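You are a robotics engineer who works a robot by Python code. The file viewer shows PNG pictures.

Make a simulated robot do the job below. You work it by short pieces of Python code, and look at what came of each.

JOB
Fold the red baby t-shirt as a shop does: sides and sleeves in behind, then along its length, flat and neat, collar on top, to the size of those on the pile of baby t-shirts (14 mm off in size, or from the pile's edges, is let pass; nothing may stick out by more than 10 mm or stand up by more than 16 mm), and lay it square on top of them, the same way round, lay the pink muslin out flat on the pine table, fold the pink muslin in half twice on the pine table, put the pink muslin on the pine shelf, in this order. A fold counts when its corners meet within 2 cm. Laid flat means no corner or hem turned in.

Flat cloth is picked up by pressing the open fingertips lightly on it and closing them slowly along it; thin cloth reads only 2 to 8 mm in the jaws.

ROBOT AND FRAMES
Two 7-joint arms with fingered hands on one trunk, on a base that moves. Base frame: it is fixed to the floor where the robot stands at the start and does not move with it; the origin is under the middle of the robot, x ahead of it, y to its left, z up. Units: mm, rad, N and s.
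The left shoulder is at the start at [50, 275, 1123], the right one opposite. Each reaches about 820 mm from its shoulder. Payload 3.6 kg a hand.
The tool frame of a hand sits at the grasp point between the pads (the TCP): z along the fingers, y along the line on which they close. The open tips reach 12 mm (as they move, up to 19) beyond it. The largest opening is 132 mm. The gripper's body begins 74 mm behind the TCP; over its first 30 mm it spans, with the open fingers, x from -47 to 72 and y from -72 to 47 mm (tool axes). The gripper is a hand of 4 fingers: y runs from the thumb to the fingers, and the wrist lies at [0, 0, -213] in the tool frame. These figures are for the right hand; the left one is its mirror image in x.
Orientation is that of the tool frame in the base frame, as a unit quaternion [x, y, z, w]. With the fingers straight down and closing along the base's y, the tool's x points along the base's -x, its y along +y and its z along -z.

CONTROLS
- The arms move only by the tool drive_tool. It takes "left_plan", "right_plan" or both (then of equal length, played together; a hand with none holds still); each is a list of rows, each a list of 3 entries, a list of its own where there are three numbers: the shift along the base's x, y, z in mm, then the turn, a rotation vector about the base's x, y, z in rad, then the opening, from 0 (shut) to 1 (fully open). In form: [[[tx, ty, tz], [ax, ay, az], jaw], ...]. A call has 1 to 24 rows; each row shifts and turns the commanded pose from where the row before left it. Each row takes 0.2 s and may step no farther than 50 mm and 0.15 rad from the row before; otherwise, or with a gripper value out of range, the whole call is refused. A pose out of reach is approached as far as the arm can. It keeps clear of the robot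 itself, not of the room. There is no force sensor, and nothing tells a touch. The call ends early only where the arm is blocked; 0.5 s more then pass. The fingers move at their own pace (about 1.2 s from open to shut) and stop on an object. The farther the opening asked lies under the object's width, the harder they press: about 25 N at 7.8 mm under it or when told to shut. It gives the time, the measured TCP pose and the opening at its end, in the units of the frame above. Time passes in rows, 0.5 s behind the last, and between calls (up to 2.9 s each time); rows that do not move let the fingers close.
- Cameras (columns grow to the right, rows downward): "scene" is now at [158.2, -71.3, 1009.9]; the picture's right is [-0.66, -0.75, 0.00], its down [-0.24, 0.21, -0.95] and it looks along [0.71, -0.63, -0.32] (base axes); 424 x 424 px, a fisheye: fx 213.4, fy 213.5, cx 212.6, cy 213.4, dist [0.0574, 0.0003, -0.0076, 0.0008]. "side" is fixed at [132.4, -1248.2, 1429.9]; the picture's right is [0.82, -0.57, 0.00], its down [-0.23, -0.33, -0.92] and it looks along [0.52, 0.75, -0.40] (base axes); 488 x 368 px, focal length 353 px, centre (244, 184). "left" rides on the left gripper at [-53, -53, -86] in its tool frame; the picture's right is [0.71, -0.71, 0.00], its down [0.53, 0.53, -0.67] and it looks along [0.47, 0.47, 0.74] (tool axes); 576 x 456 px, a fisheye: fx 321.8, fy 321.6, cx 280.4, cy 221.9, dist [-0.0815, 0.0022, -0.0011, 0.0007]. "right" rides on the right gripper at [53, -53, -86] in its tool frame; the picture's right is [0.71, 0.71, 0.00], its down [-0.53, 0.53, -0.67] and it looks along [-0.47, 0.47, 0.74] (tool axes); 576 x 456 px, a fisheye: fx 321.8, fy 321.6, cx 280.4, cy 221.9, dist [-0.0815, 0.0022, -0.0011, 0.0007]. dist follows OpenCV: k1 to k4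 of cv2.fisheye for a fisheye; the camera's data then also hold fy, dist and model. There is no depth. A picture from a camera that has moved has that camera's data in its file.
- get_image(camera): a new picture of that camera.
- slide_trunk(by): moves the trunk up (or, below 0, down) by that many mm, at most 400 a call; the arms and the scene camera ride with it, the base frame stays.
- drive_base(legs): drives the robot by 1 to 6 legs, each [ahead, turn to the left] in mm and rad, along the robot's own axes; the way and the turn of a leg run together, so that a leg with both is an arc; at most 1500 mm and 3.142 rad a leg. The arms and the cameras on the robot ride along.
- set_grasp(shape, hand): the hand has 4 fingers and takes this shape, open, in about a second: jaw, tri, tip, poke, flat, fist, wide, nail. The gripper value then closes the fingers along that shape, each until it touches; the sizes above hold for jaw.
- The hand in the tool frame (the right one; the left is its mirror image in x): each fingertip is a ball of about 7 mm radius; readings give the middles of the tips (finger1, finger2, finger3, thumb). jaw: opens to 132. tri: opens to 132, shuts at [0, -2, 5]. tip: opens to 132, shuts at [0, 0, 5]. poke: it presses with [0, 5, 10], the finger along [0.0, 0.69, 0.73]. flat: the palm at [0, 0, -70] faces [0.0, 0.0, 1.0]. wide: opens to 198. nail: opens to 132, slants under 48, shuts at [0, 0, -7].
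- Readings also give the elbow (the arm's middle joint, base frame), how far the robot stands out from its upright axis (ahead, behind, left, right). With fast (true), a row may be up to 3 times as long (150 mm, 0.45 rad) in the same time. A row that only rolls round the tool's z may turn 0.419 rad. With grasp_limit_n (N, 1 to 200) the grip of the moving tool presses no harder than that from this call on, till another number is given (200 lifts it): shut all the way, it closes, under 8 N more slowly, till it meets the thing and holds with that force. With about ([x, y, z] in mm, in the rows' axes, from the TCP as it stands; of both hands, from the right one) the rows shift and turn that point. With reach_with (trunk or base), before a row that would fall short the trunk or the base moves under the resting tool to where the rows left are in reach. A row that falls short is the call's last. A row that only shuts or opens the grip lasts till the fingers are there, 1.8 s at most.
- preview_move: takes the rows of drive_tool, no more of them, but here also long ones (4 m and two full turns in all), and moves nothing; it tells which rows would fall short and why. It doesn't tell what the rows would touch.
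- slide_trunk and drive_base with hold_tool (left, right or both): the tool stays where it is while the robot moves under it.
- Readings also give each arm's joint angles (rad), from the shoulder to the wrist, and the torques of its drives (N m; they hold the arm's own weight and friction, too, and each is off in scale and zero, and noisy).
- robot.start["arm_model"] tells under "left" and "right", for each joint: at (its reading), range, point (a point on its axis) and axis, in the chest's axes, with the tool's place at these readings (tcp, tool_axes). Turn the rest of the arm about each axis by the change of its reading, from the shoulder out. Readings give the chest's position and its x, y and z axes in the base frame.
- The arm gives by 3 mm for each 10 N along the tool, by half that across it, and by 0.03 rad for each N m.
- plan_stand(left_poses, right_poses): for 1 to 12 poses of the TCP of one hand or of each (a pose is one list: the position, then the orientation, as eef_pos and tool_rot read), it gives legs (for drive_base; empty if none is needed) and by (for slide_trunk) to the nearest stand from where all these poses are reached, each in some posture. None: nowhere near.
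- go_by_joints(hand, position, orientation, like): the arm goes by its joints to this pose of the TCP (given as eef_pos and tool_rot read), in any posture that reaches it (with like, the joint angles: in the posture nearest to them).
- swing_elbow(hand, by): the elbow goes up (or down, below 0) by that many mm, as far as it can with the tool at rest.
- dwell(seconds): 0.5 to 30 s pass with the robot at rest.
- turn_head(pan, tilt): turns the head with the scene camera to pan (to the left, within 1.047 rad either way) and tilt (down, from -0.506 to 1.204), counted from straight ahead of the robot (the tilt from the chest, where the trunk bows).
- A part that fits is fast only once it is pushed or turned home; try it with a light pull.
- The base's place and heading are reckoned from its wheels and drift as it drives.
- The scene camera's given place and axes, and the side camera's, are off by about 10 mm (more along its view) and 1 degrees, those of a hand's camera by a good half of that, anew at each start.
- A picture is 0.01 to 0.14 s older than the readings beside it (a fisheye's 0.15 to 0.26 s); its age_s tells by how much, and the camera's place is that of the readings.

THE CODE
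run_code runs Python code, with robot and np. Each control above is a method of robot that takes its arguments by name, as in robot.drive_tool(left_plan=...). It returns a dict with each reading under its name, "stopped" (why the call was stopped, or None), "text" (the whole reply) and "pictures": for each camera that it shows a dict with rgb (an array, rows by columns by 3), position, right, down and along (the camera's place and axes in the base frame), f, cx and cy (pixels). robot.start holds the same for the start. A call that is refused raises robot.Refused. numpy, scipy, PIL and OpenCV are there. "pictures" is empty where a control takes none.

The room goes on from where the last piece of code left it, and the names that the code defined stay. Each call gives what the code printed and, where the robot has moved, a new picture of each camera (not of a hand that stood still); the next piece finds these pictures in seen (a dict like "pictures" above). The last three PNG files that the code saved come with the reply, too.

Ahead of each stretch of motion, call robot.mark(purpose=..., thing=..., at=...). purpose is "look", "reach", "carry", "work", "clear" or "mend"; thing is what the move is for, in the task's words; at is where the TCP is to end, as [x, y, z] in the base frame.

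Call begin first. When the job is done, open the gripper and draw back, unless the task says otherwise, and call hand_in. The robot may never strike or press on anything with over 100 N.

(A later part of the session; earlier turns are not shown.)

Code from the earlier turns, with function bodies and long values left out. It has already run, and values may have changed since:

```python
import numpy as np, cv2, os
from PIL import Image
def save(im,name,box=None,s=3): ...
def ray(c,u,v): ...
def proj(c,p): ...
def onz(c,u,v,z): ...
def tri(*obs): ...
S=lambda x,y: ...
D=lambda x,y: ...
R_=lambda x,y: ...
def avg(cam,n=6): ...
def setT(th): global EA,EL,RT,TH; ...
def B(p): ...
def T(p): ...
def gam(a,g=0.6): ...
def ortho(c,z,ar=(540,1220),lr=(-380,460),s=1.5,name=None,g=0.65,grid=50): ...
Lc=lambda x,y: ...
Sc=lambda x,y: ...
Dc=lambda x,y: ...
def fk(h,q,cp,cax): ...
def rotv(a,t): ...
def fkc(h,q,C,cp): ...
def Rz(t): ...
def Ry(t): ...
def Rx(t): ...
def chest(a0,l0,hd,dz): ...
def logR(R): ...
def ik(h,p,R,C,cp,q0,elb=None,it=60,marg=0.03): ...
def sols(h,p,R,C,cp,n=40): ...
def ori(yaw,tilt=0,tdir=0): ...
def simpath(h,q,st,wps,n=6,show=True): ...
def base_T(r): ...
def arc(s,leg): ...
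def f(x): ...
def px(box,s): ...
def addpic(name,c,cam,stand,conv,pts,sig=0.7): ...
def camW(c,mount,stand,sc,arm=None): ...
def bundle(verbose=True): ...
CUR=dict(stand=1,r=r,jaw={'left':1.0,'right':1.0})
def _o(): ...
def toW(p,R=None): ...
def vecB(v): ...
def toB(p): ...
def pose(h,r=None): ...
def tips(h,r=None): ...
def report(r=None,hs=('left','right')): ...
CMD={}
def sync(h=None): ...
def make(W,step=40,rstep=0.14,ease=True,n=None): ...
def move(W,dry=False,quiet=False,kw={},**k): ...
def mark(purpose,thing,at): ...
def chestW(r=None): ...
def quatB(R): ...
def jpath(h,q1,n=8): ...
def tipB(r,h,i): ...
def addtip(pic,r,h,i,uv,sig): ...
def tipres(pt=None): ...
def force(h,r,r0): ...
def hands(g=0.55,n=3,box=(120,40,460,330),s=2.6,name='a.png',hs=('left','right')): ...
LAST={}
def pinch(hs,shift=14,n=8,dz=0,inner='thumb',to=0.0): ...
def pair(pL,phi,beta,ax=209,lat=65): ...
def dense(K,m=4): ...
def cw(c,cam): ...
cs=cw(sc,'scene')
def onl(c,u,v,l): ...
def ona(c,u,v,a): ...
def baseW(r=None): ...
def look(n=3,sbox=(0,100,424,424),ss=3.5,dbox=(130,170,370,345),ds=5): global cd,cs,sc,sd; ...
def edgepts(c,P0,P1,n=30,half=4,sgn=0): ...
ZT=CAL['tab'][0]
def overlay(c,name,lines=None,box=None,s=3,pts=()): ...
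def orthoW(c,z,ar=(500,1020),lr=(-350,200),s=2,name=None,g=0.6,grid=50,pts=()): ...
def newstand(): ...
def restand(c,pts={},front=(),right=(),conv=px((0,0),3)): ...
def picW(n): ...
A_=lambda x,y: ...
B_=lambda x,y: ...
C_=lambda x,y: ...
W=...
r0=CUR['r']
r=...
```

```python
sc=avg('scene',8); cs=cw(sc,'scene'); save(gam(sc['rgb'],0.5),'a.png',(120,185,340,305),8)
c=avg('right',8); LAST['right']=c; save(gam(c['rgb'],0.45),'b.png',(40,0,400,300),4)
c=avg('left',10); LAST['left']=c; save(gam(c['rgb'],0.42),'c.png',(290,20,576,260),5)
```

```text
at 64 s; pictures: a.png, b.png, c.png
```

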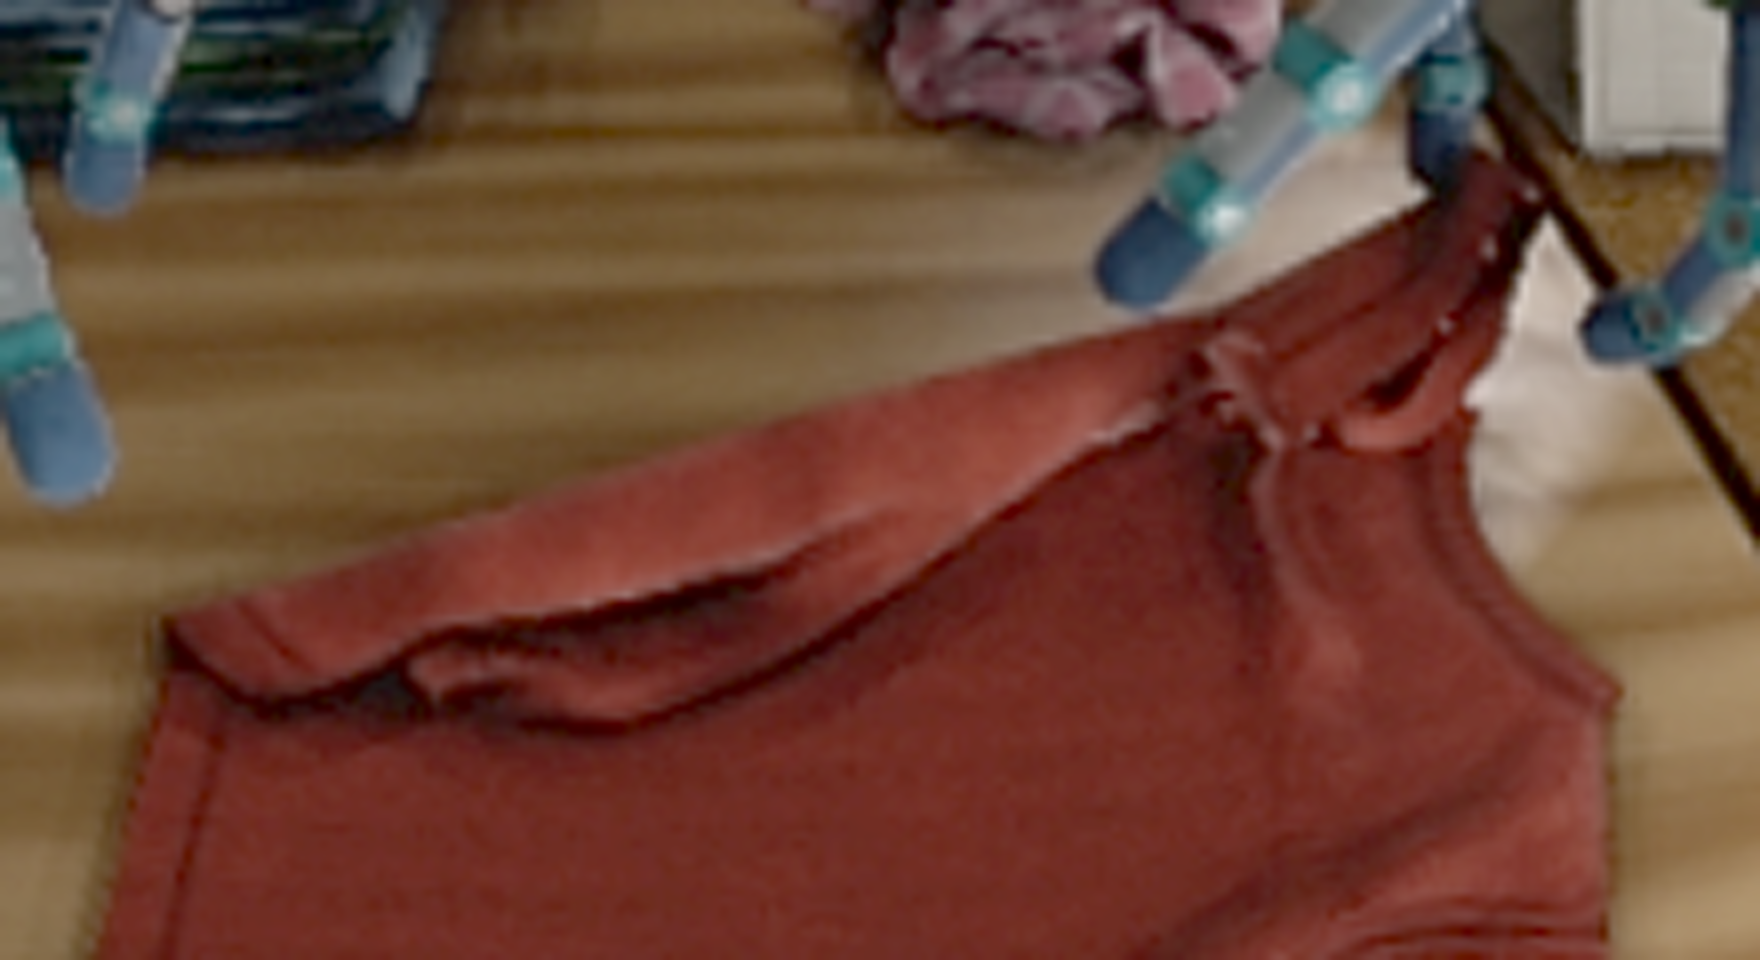

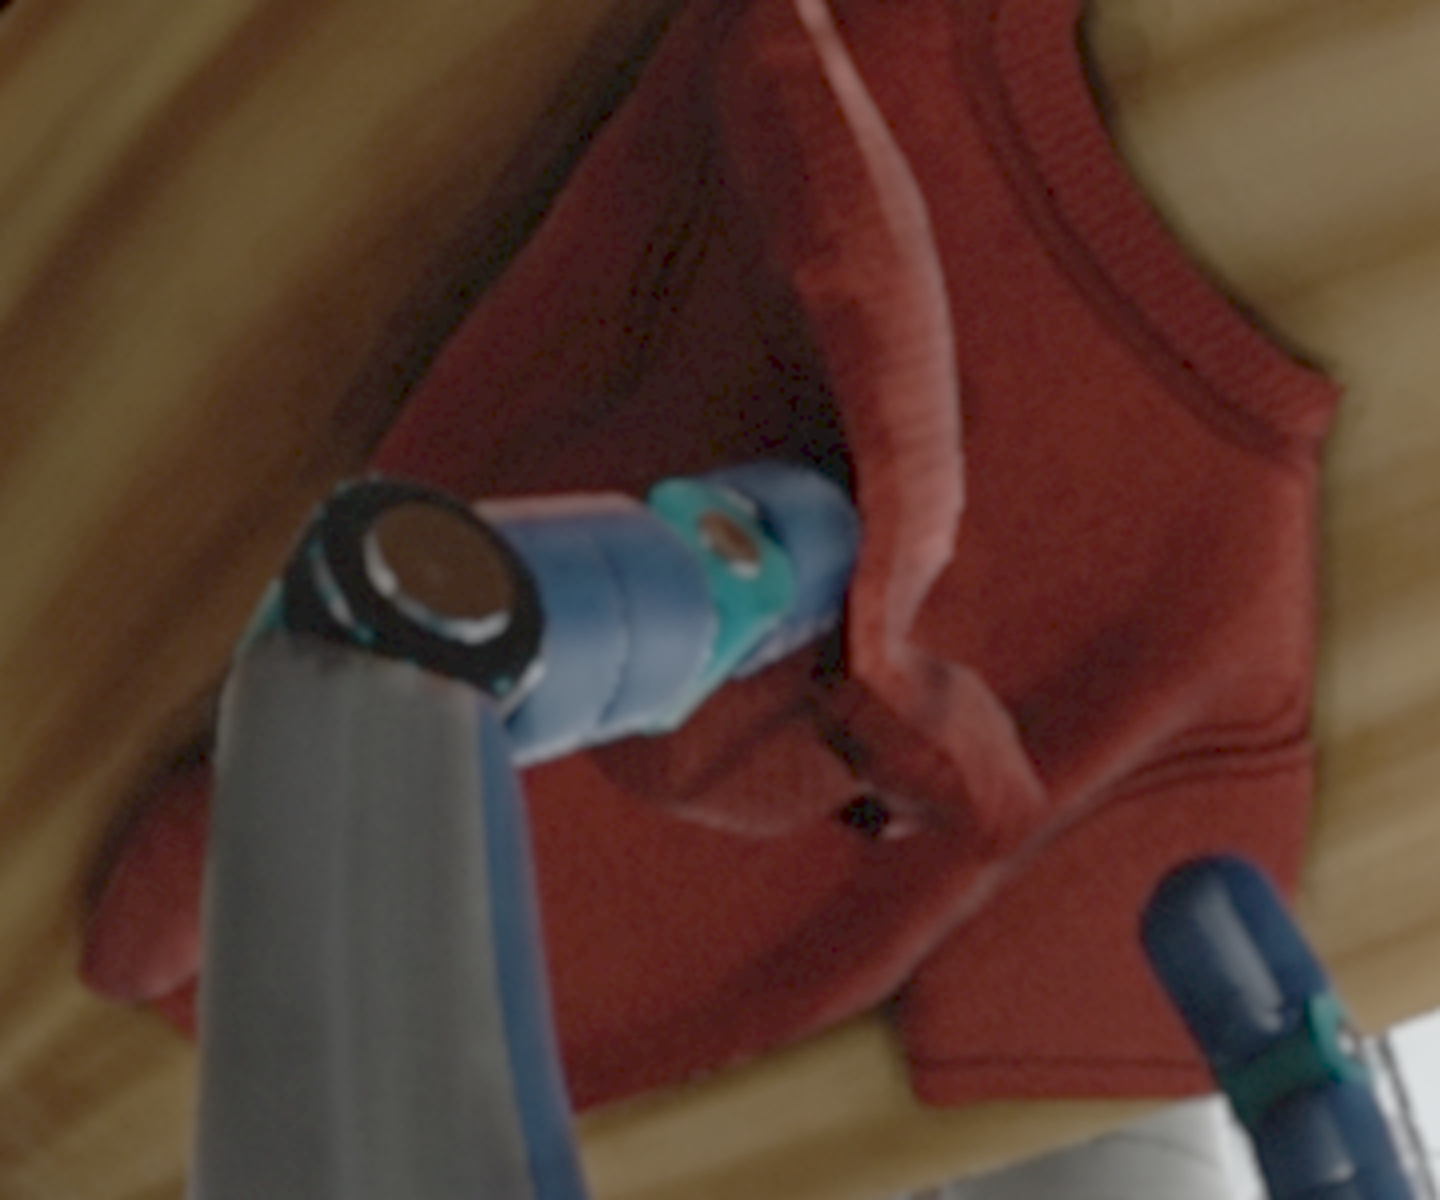

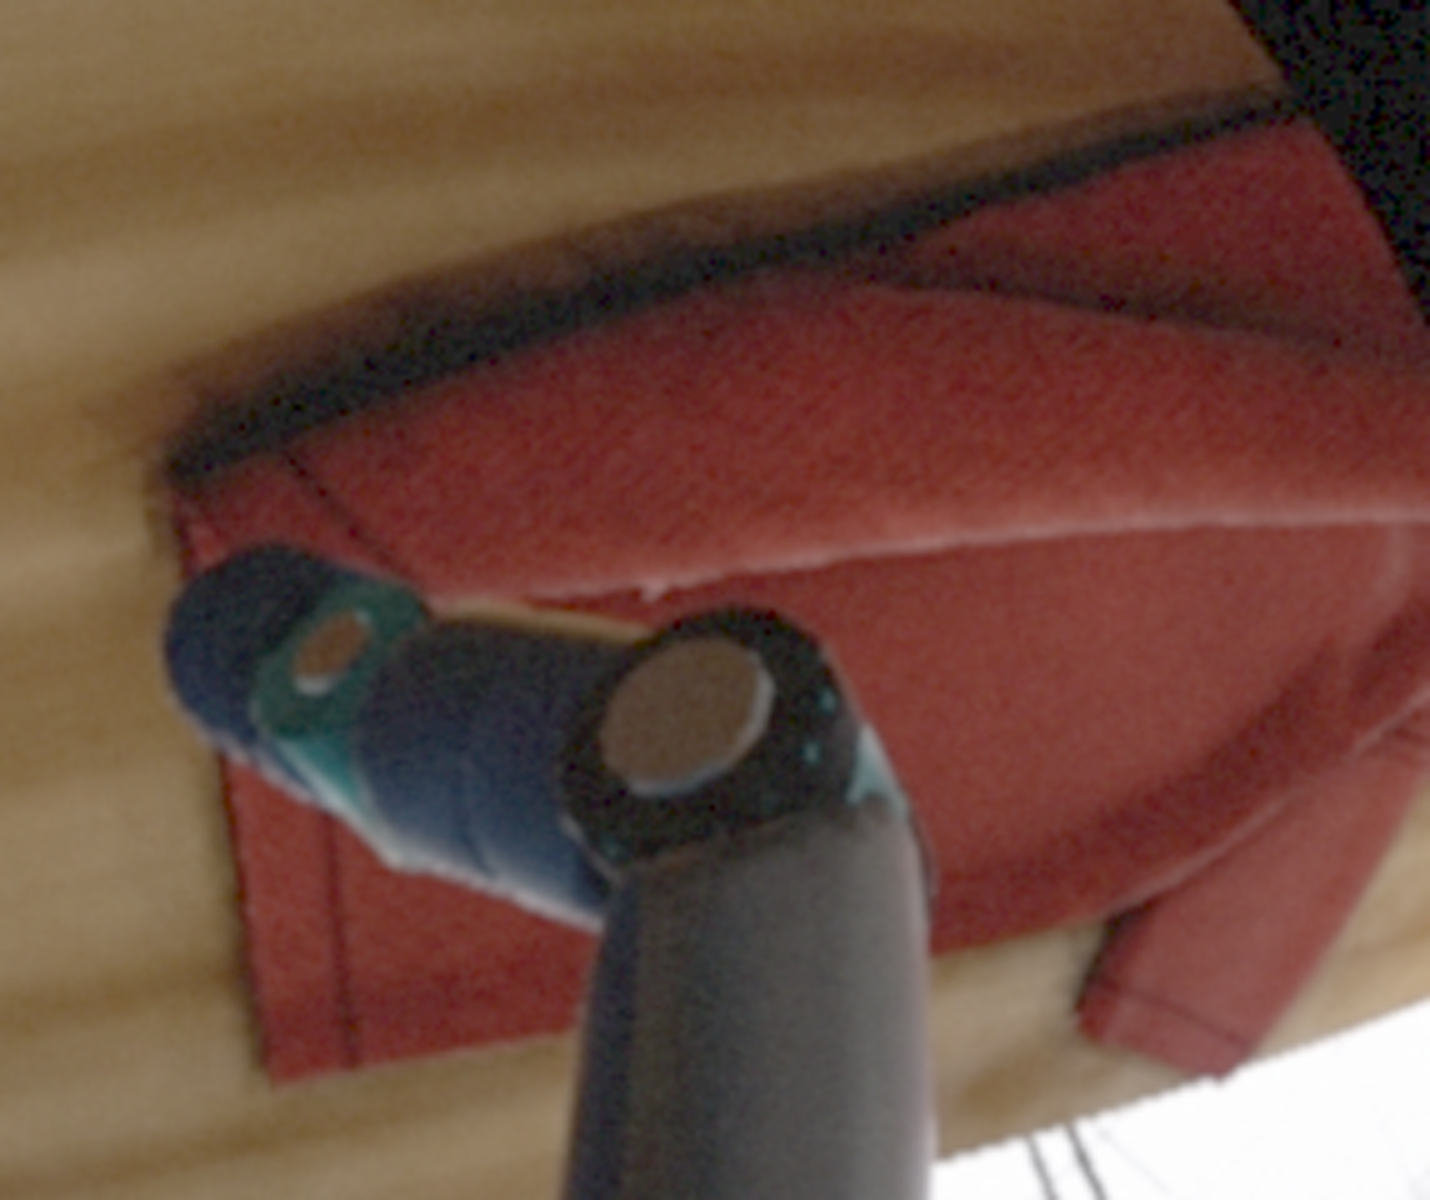

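```python
f8=px((120,185),8)
for n,xy,z in [('corner',(430,690),772),('curl',(412,660),778),('seam1',(620,727),770),('seam2',(800,650),775),('foldend',(165,620),775),('hem',(260,710),770),('roll1',(430,635),782),('roll2',(700,570),790)]: print(n,onz(cs,*f8(*xy),z).round())
cl=cw(LAST['left'],'left')
im=np.hstack([orthoW(cs,772,ar=(700,900),lr=(-90,140),s=4,g=0.5),orthoW(cl,772,ar=(700,900),lr=(-90,140),s=4,g=0.45)]); Image.fromarray(im).save('a.png')
```

```text
corner [766.  30. 772.]
curl [769.  33. 778.]
seam1 [756. -13. 770.]
seam2 [772. -53. 775.]
foldend [783.  94. 775.]
hem [761.  69. 770.]
roll1 [773.  29. 782.]
roll2 [784. -31. 790.]
at 64 s; pictures: a.png
```

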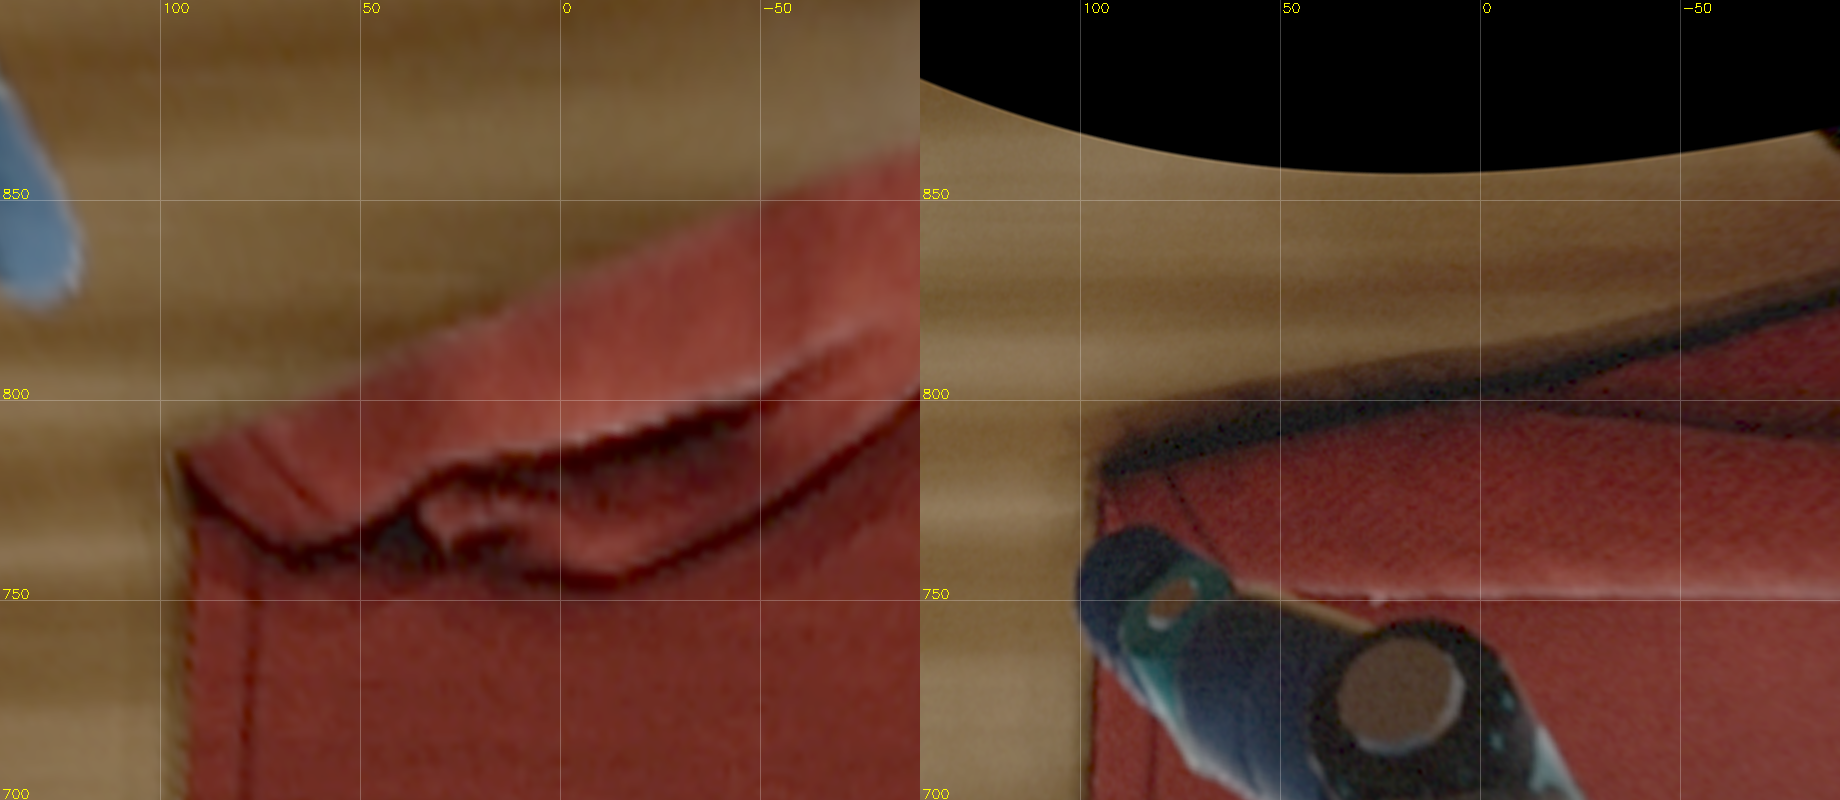

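```python
mark('mend','red baby t-shirt',[905,-150,840])
r=move({'right':[([850,-180,872],ori(106),None),([905,-150,838],ori(106,10),None)]},step=20)
look(); save(gam(sc['rgb'],0.5),'c.png',(120,175,340,305),8)
```

```text
t 65.9 stopped None
right tcp [ 903.8 -150.8  837.8] z [ 0.18  0.   -0.98] y [-0.95 -0.28 -0.17] w 42.6 elb [ 753. -397. 1154.] q [ 1.28  0.78 -1.53  1.59 -1.89  1.16  1.04]
    tips [[-0.6, 28.1, 5.4], [-0.8, -27.7, 5.0]] tq [14.01  4.28  6.74  0.52 -0.13 -0.03  0.01]
at 66 s; pictures: scene, right, side, a.png, b.png, c.png
```

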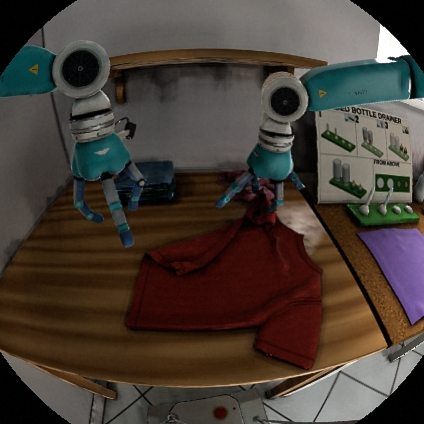

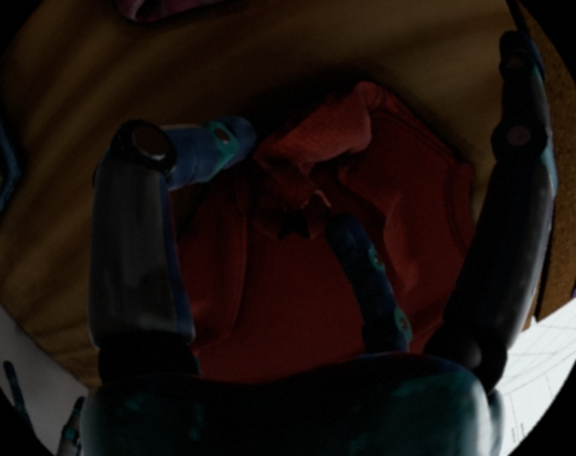

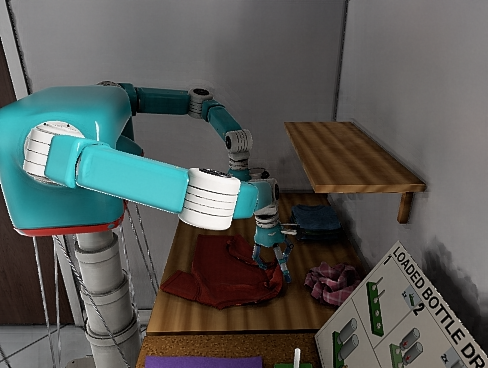

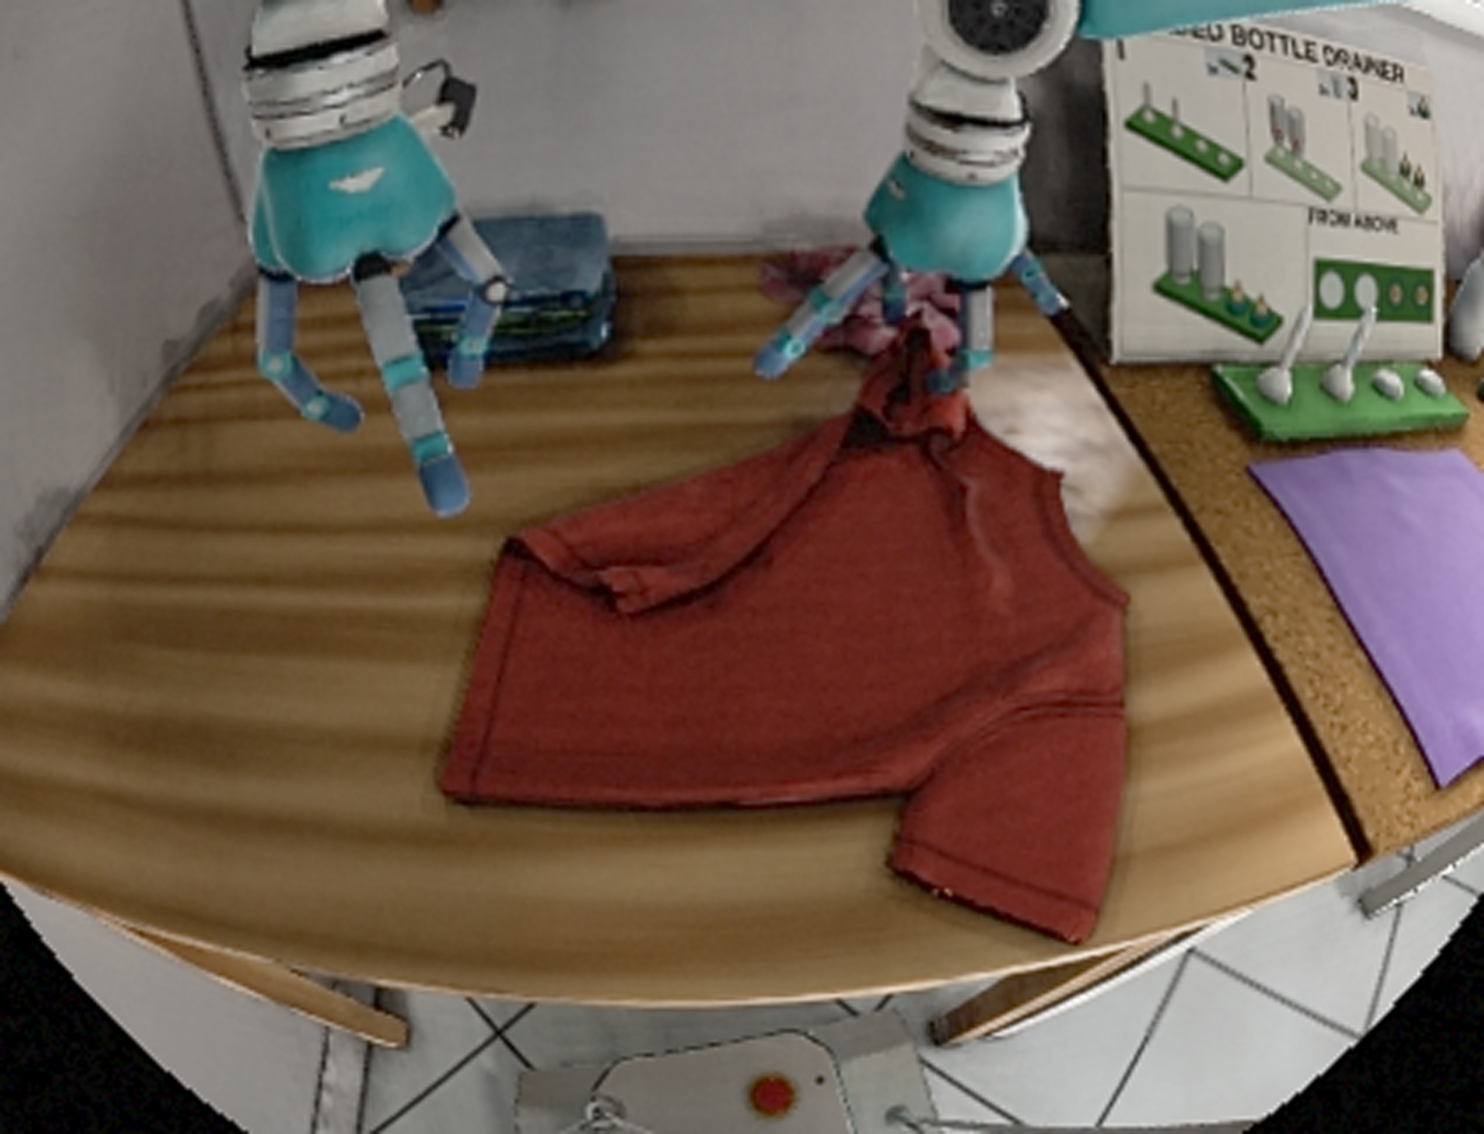

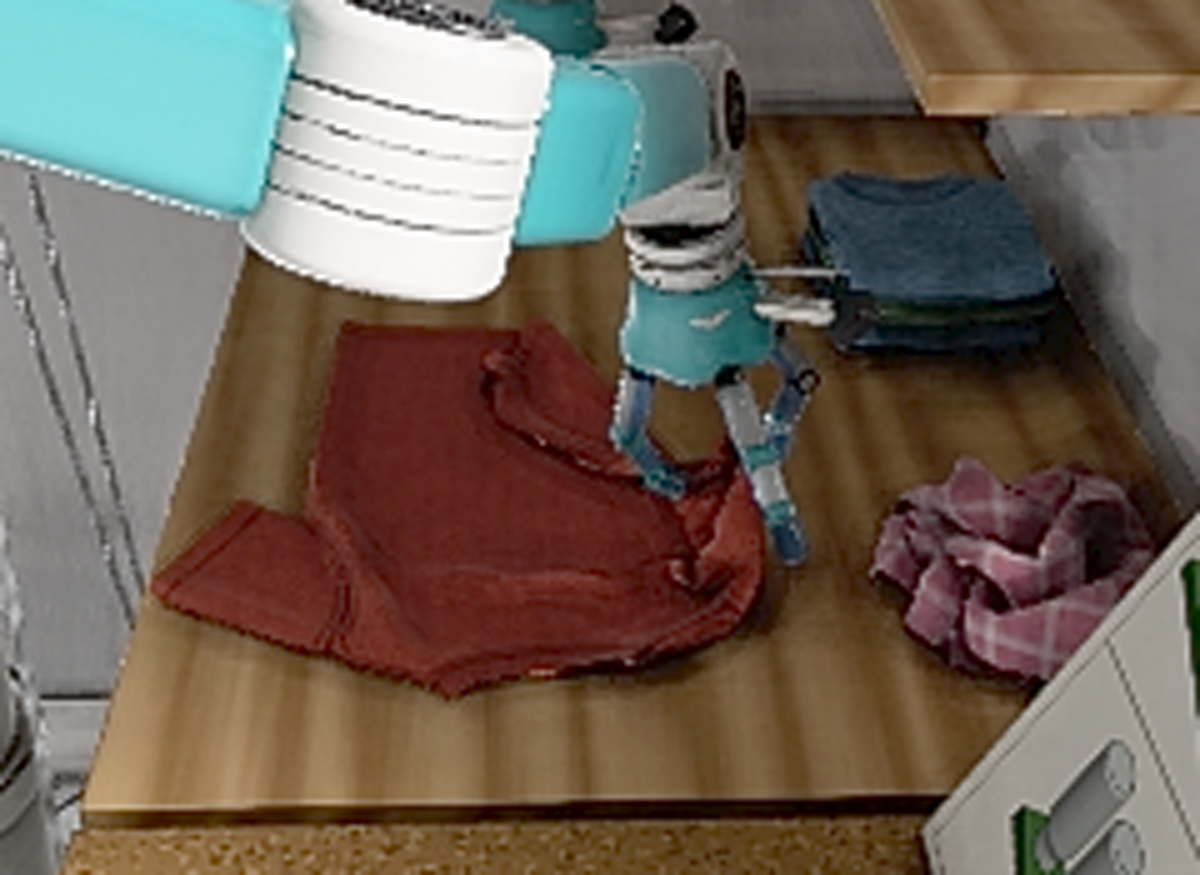

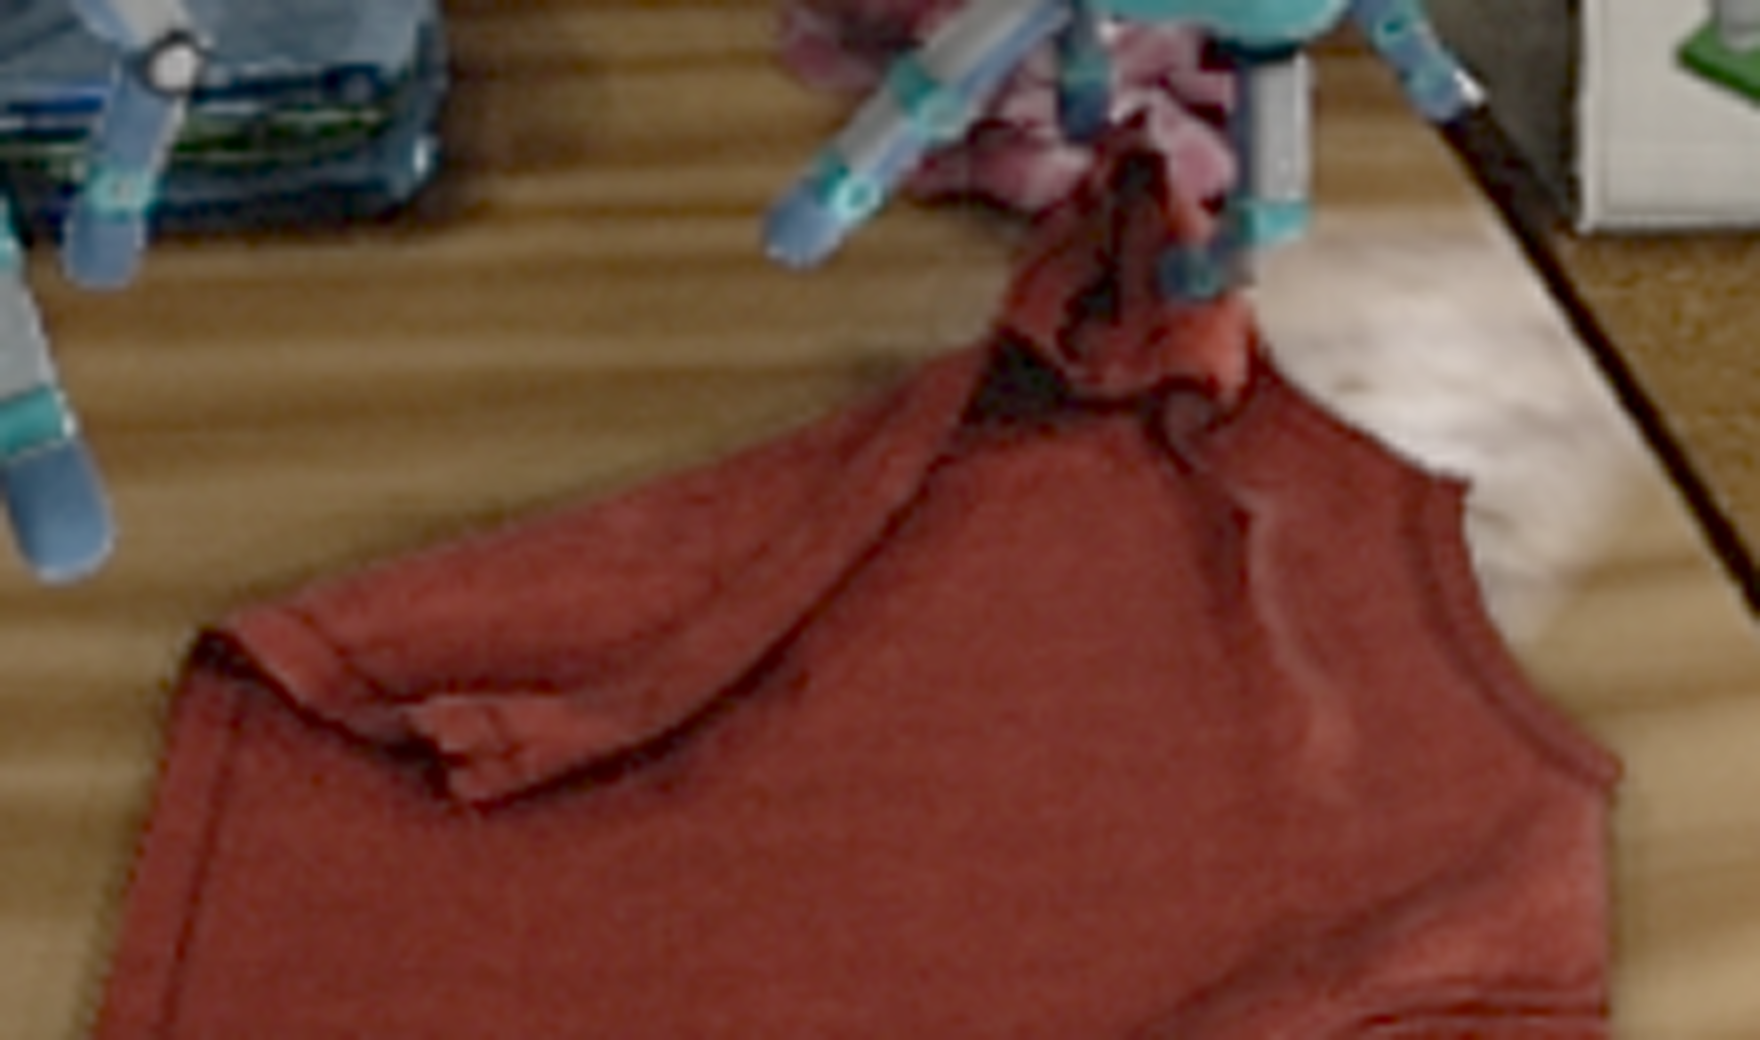

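```python
f8=px((120,175),8)
for n,xy,z in [('corner',(465,803),770),('ridgeEnd',(410,710),782),('ridge2',(560,700),778),('seam',(700,735),770),('foldend',(205,635),780)]: print(n,onz(cs,*f8(*xy),z).round())
mark('mend','red baby t-shirt',[782,15,780])
r=move({'left':[([790,60,850],ori(50),0.27),([782,15,812],ori(65),0.24)]},step=30)
c=avg('left',8); LAST['left']=c; save(gam(c['rgb'],0.45),'a.png',(100,20,480,320),4)
cl=cw(c,'left'); sc=avg('scene',4); cs=cw(sc,'scene')
im=np.hstack([orthoW(cs,772,ar=(700,900),lr=(-90,140),s=4,g=0.5,pts=tips('left')[[1,3]]),orthoW(cl,772,ar=(700,900),lr=(-90,140),s=4,g=0.45,pts=tips('left')[[1,3]])]); Image.fromarray(im).save('b.png')
```

```text
corner [757.  21. 770.]
ridgeEnd [774.  34. 782.]
ridge2 [780.   0. 778.]
seam [775. -31. 770.]
foldend [799.  86. 780.]
t 67.5 stopped None
left tcp [781.2  14.1 812.3] z [ 0.  0. -1.] y [-0.91  0.42  0.  ] w 31.8 elb [ 667.  266. 1112.] q [ 1.32  0.23 -1.51  1.36 -1.8   1.3   0.81]
    tips [[-0.2, 22.3, 4.8], [0.5, -22.7, 5.3]] tq [12.91  2.44  4.7   0.61 -0.16 -0.13 -0.03]
at 68 s; pictures: scene, left, side, a.png, b.png
```

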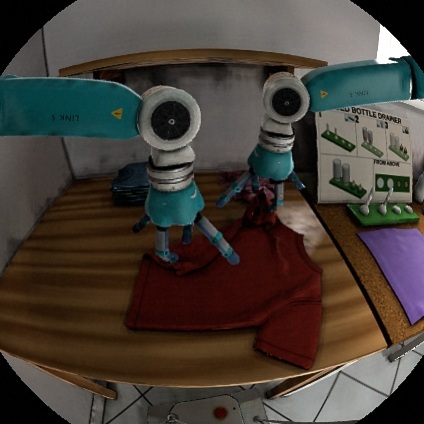

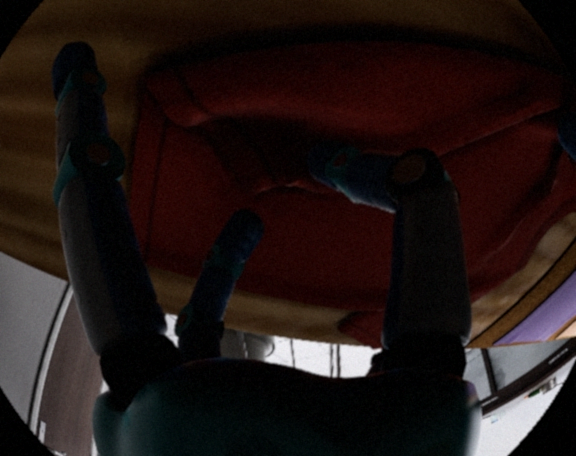

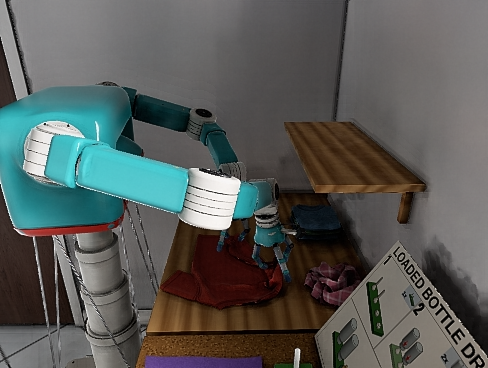

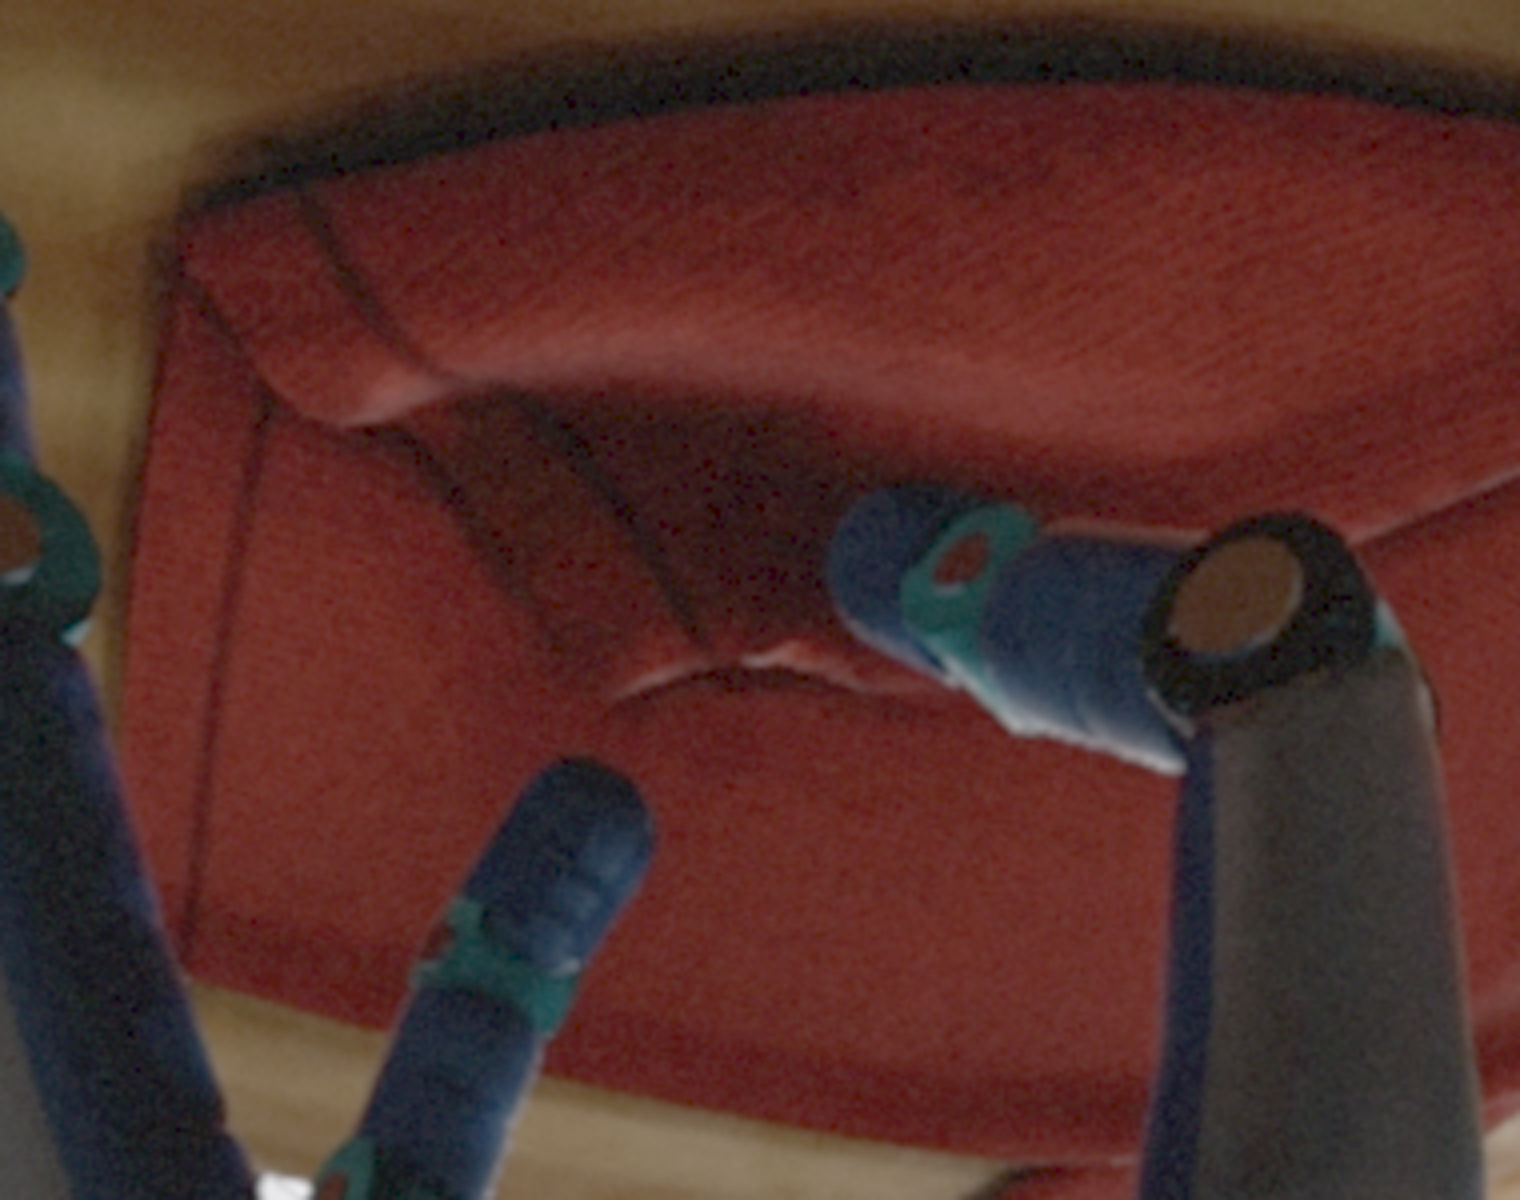

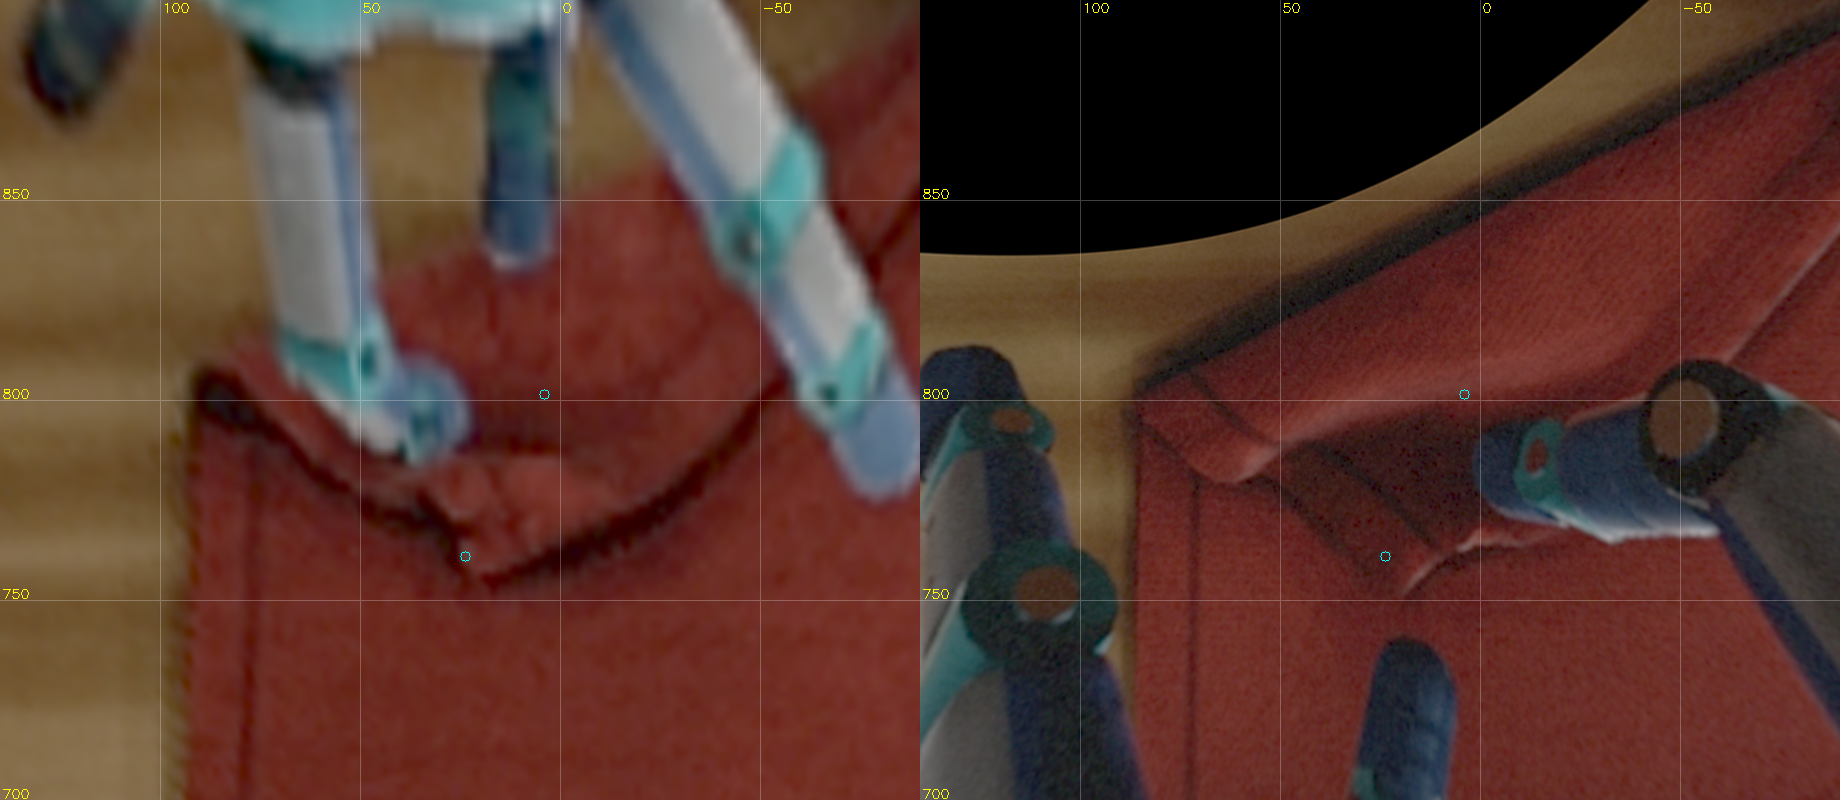

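```python
r=move({'left':[([771,19,795],ori(75),0.24),([770,19,778],ori(76),0.24)]},step=12)
def pinch(hs,shift=14,n=8,dz=0,inner='thumb',to=0.0,lim=None,hold=2):
    W={}
    for h in hs:
        p,R=CMD[h]; s=(-1 if (inner[h] if isinstance(inner,dict) else inner)=='thumb' else 1); y=R[:,1].copy(); y[2]=0
        W[h]=[(p+s*(shift[h] if isinstance(shift,dict) else shift)*y+[0,0,dz],None,to)]
    rows,path=make(W,n=n,ease=False)
    for h in hs: rows[h]+= [[[0,0,0],[0,0,0],to]]*hold
    kw={} if lim is None else dict(grasp_limit_n=lim)
    r=robot.drive_tool(**{h+'_plan':rr for h,rr in rows.items()},**kw); CUR['r']=r
    for h in hs: CMD[h]=path[h][-1][:2]; CUR['jaw'][h]=to
    report(r,hs)
    for h in hs: print(r[h+'_fingertips'])
    return r
c=avg('left',5); save(gam(c['rgb'],0.42),'b.png',(140,60,440,300),4)
r=pinch(('left',),shift=0,n=6,lim=8)
c=avg('left',5); save(gam(c['rgb'],0.42),'a.png',(140,60,440,300),4)
```

```text
t 68.9 stopped None
left tcp [769.2  18.3 777.9] z [-0.  0. -1.] y [-0.97  0.25  0.  ] w 31.8 elb [ 658.  267. 1090.] q [ 1.26  0.22 -1.54  1.35 -1.86  1.26  1.01]
    tips [[-0.2, 22.3, 4.8], [0.5, -22.7, 5.3]] tq [12.21  1.44  4.42  0.07 -0.11 -0.08  0.03]
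t 71.6 stopped None
left tcp [769.2  18.3 778.1] z [-0.  0. -1.] y [-0.97  0.25  0.  ] w 12.0 elb [ 658.  267. 1090.] q [ 1.26  0.22 -1.54  1.35 -1.86  1.26  1.01]
    tips [[-0.1, 5.1, 1.5], [-0.9, -8.0, 2.3]] tq [12.45  1.61  4.54  0.1  -0.08 -0.02  0.04]
[[-81.8, -1.0, 2.4], [-0.1, 5.1, 1.5], [77.0, 0.1, 2.7], [-0.9, -8.0, 2.3]]
at 72 s; pictures: scene, left, side, b.png, a.png
```

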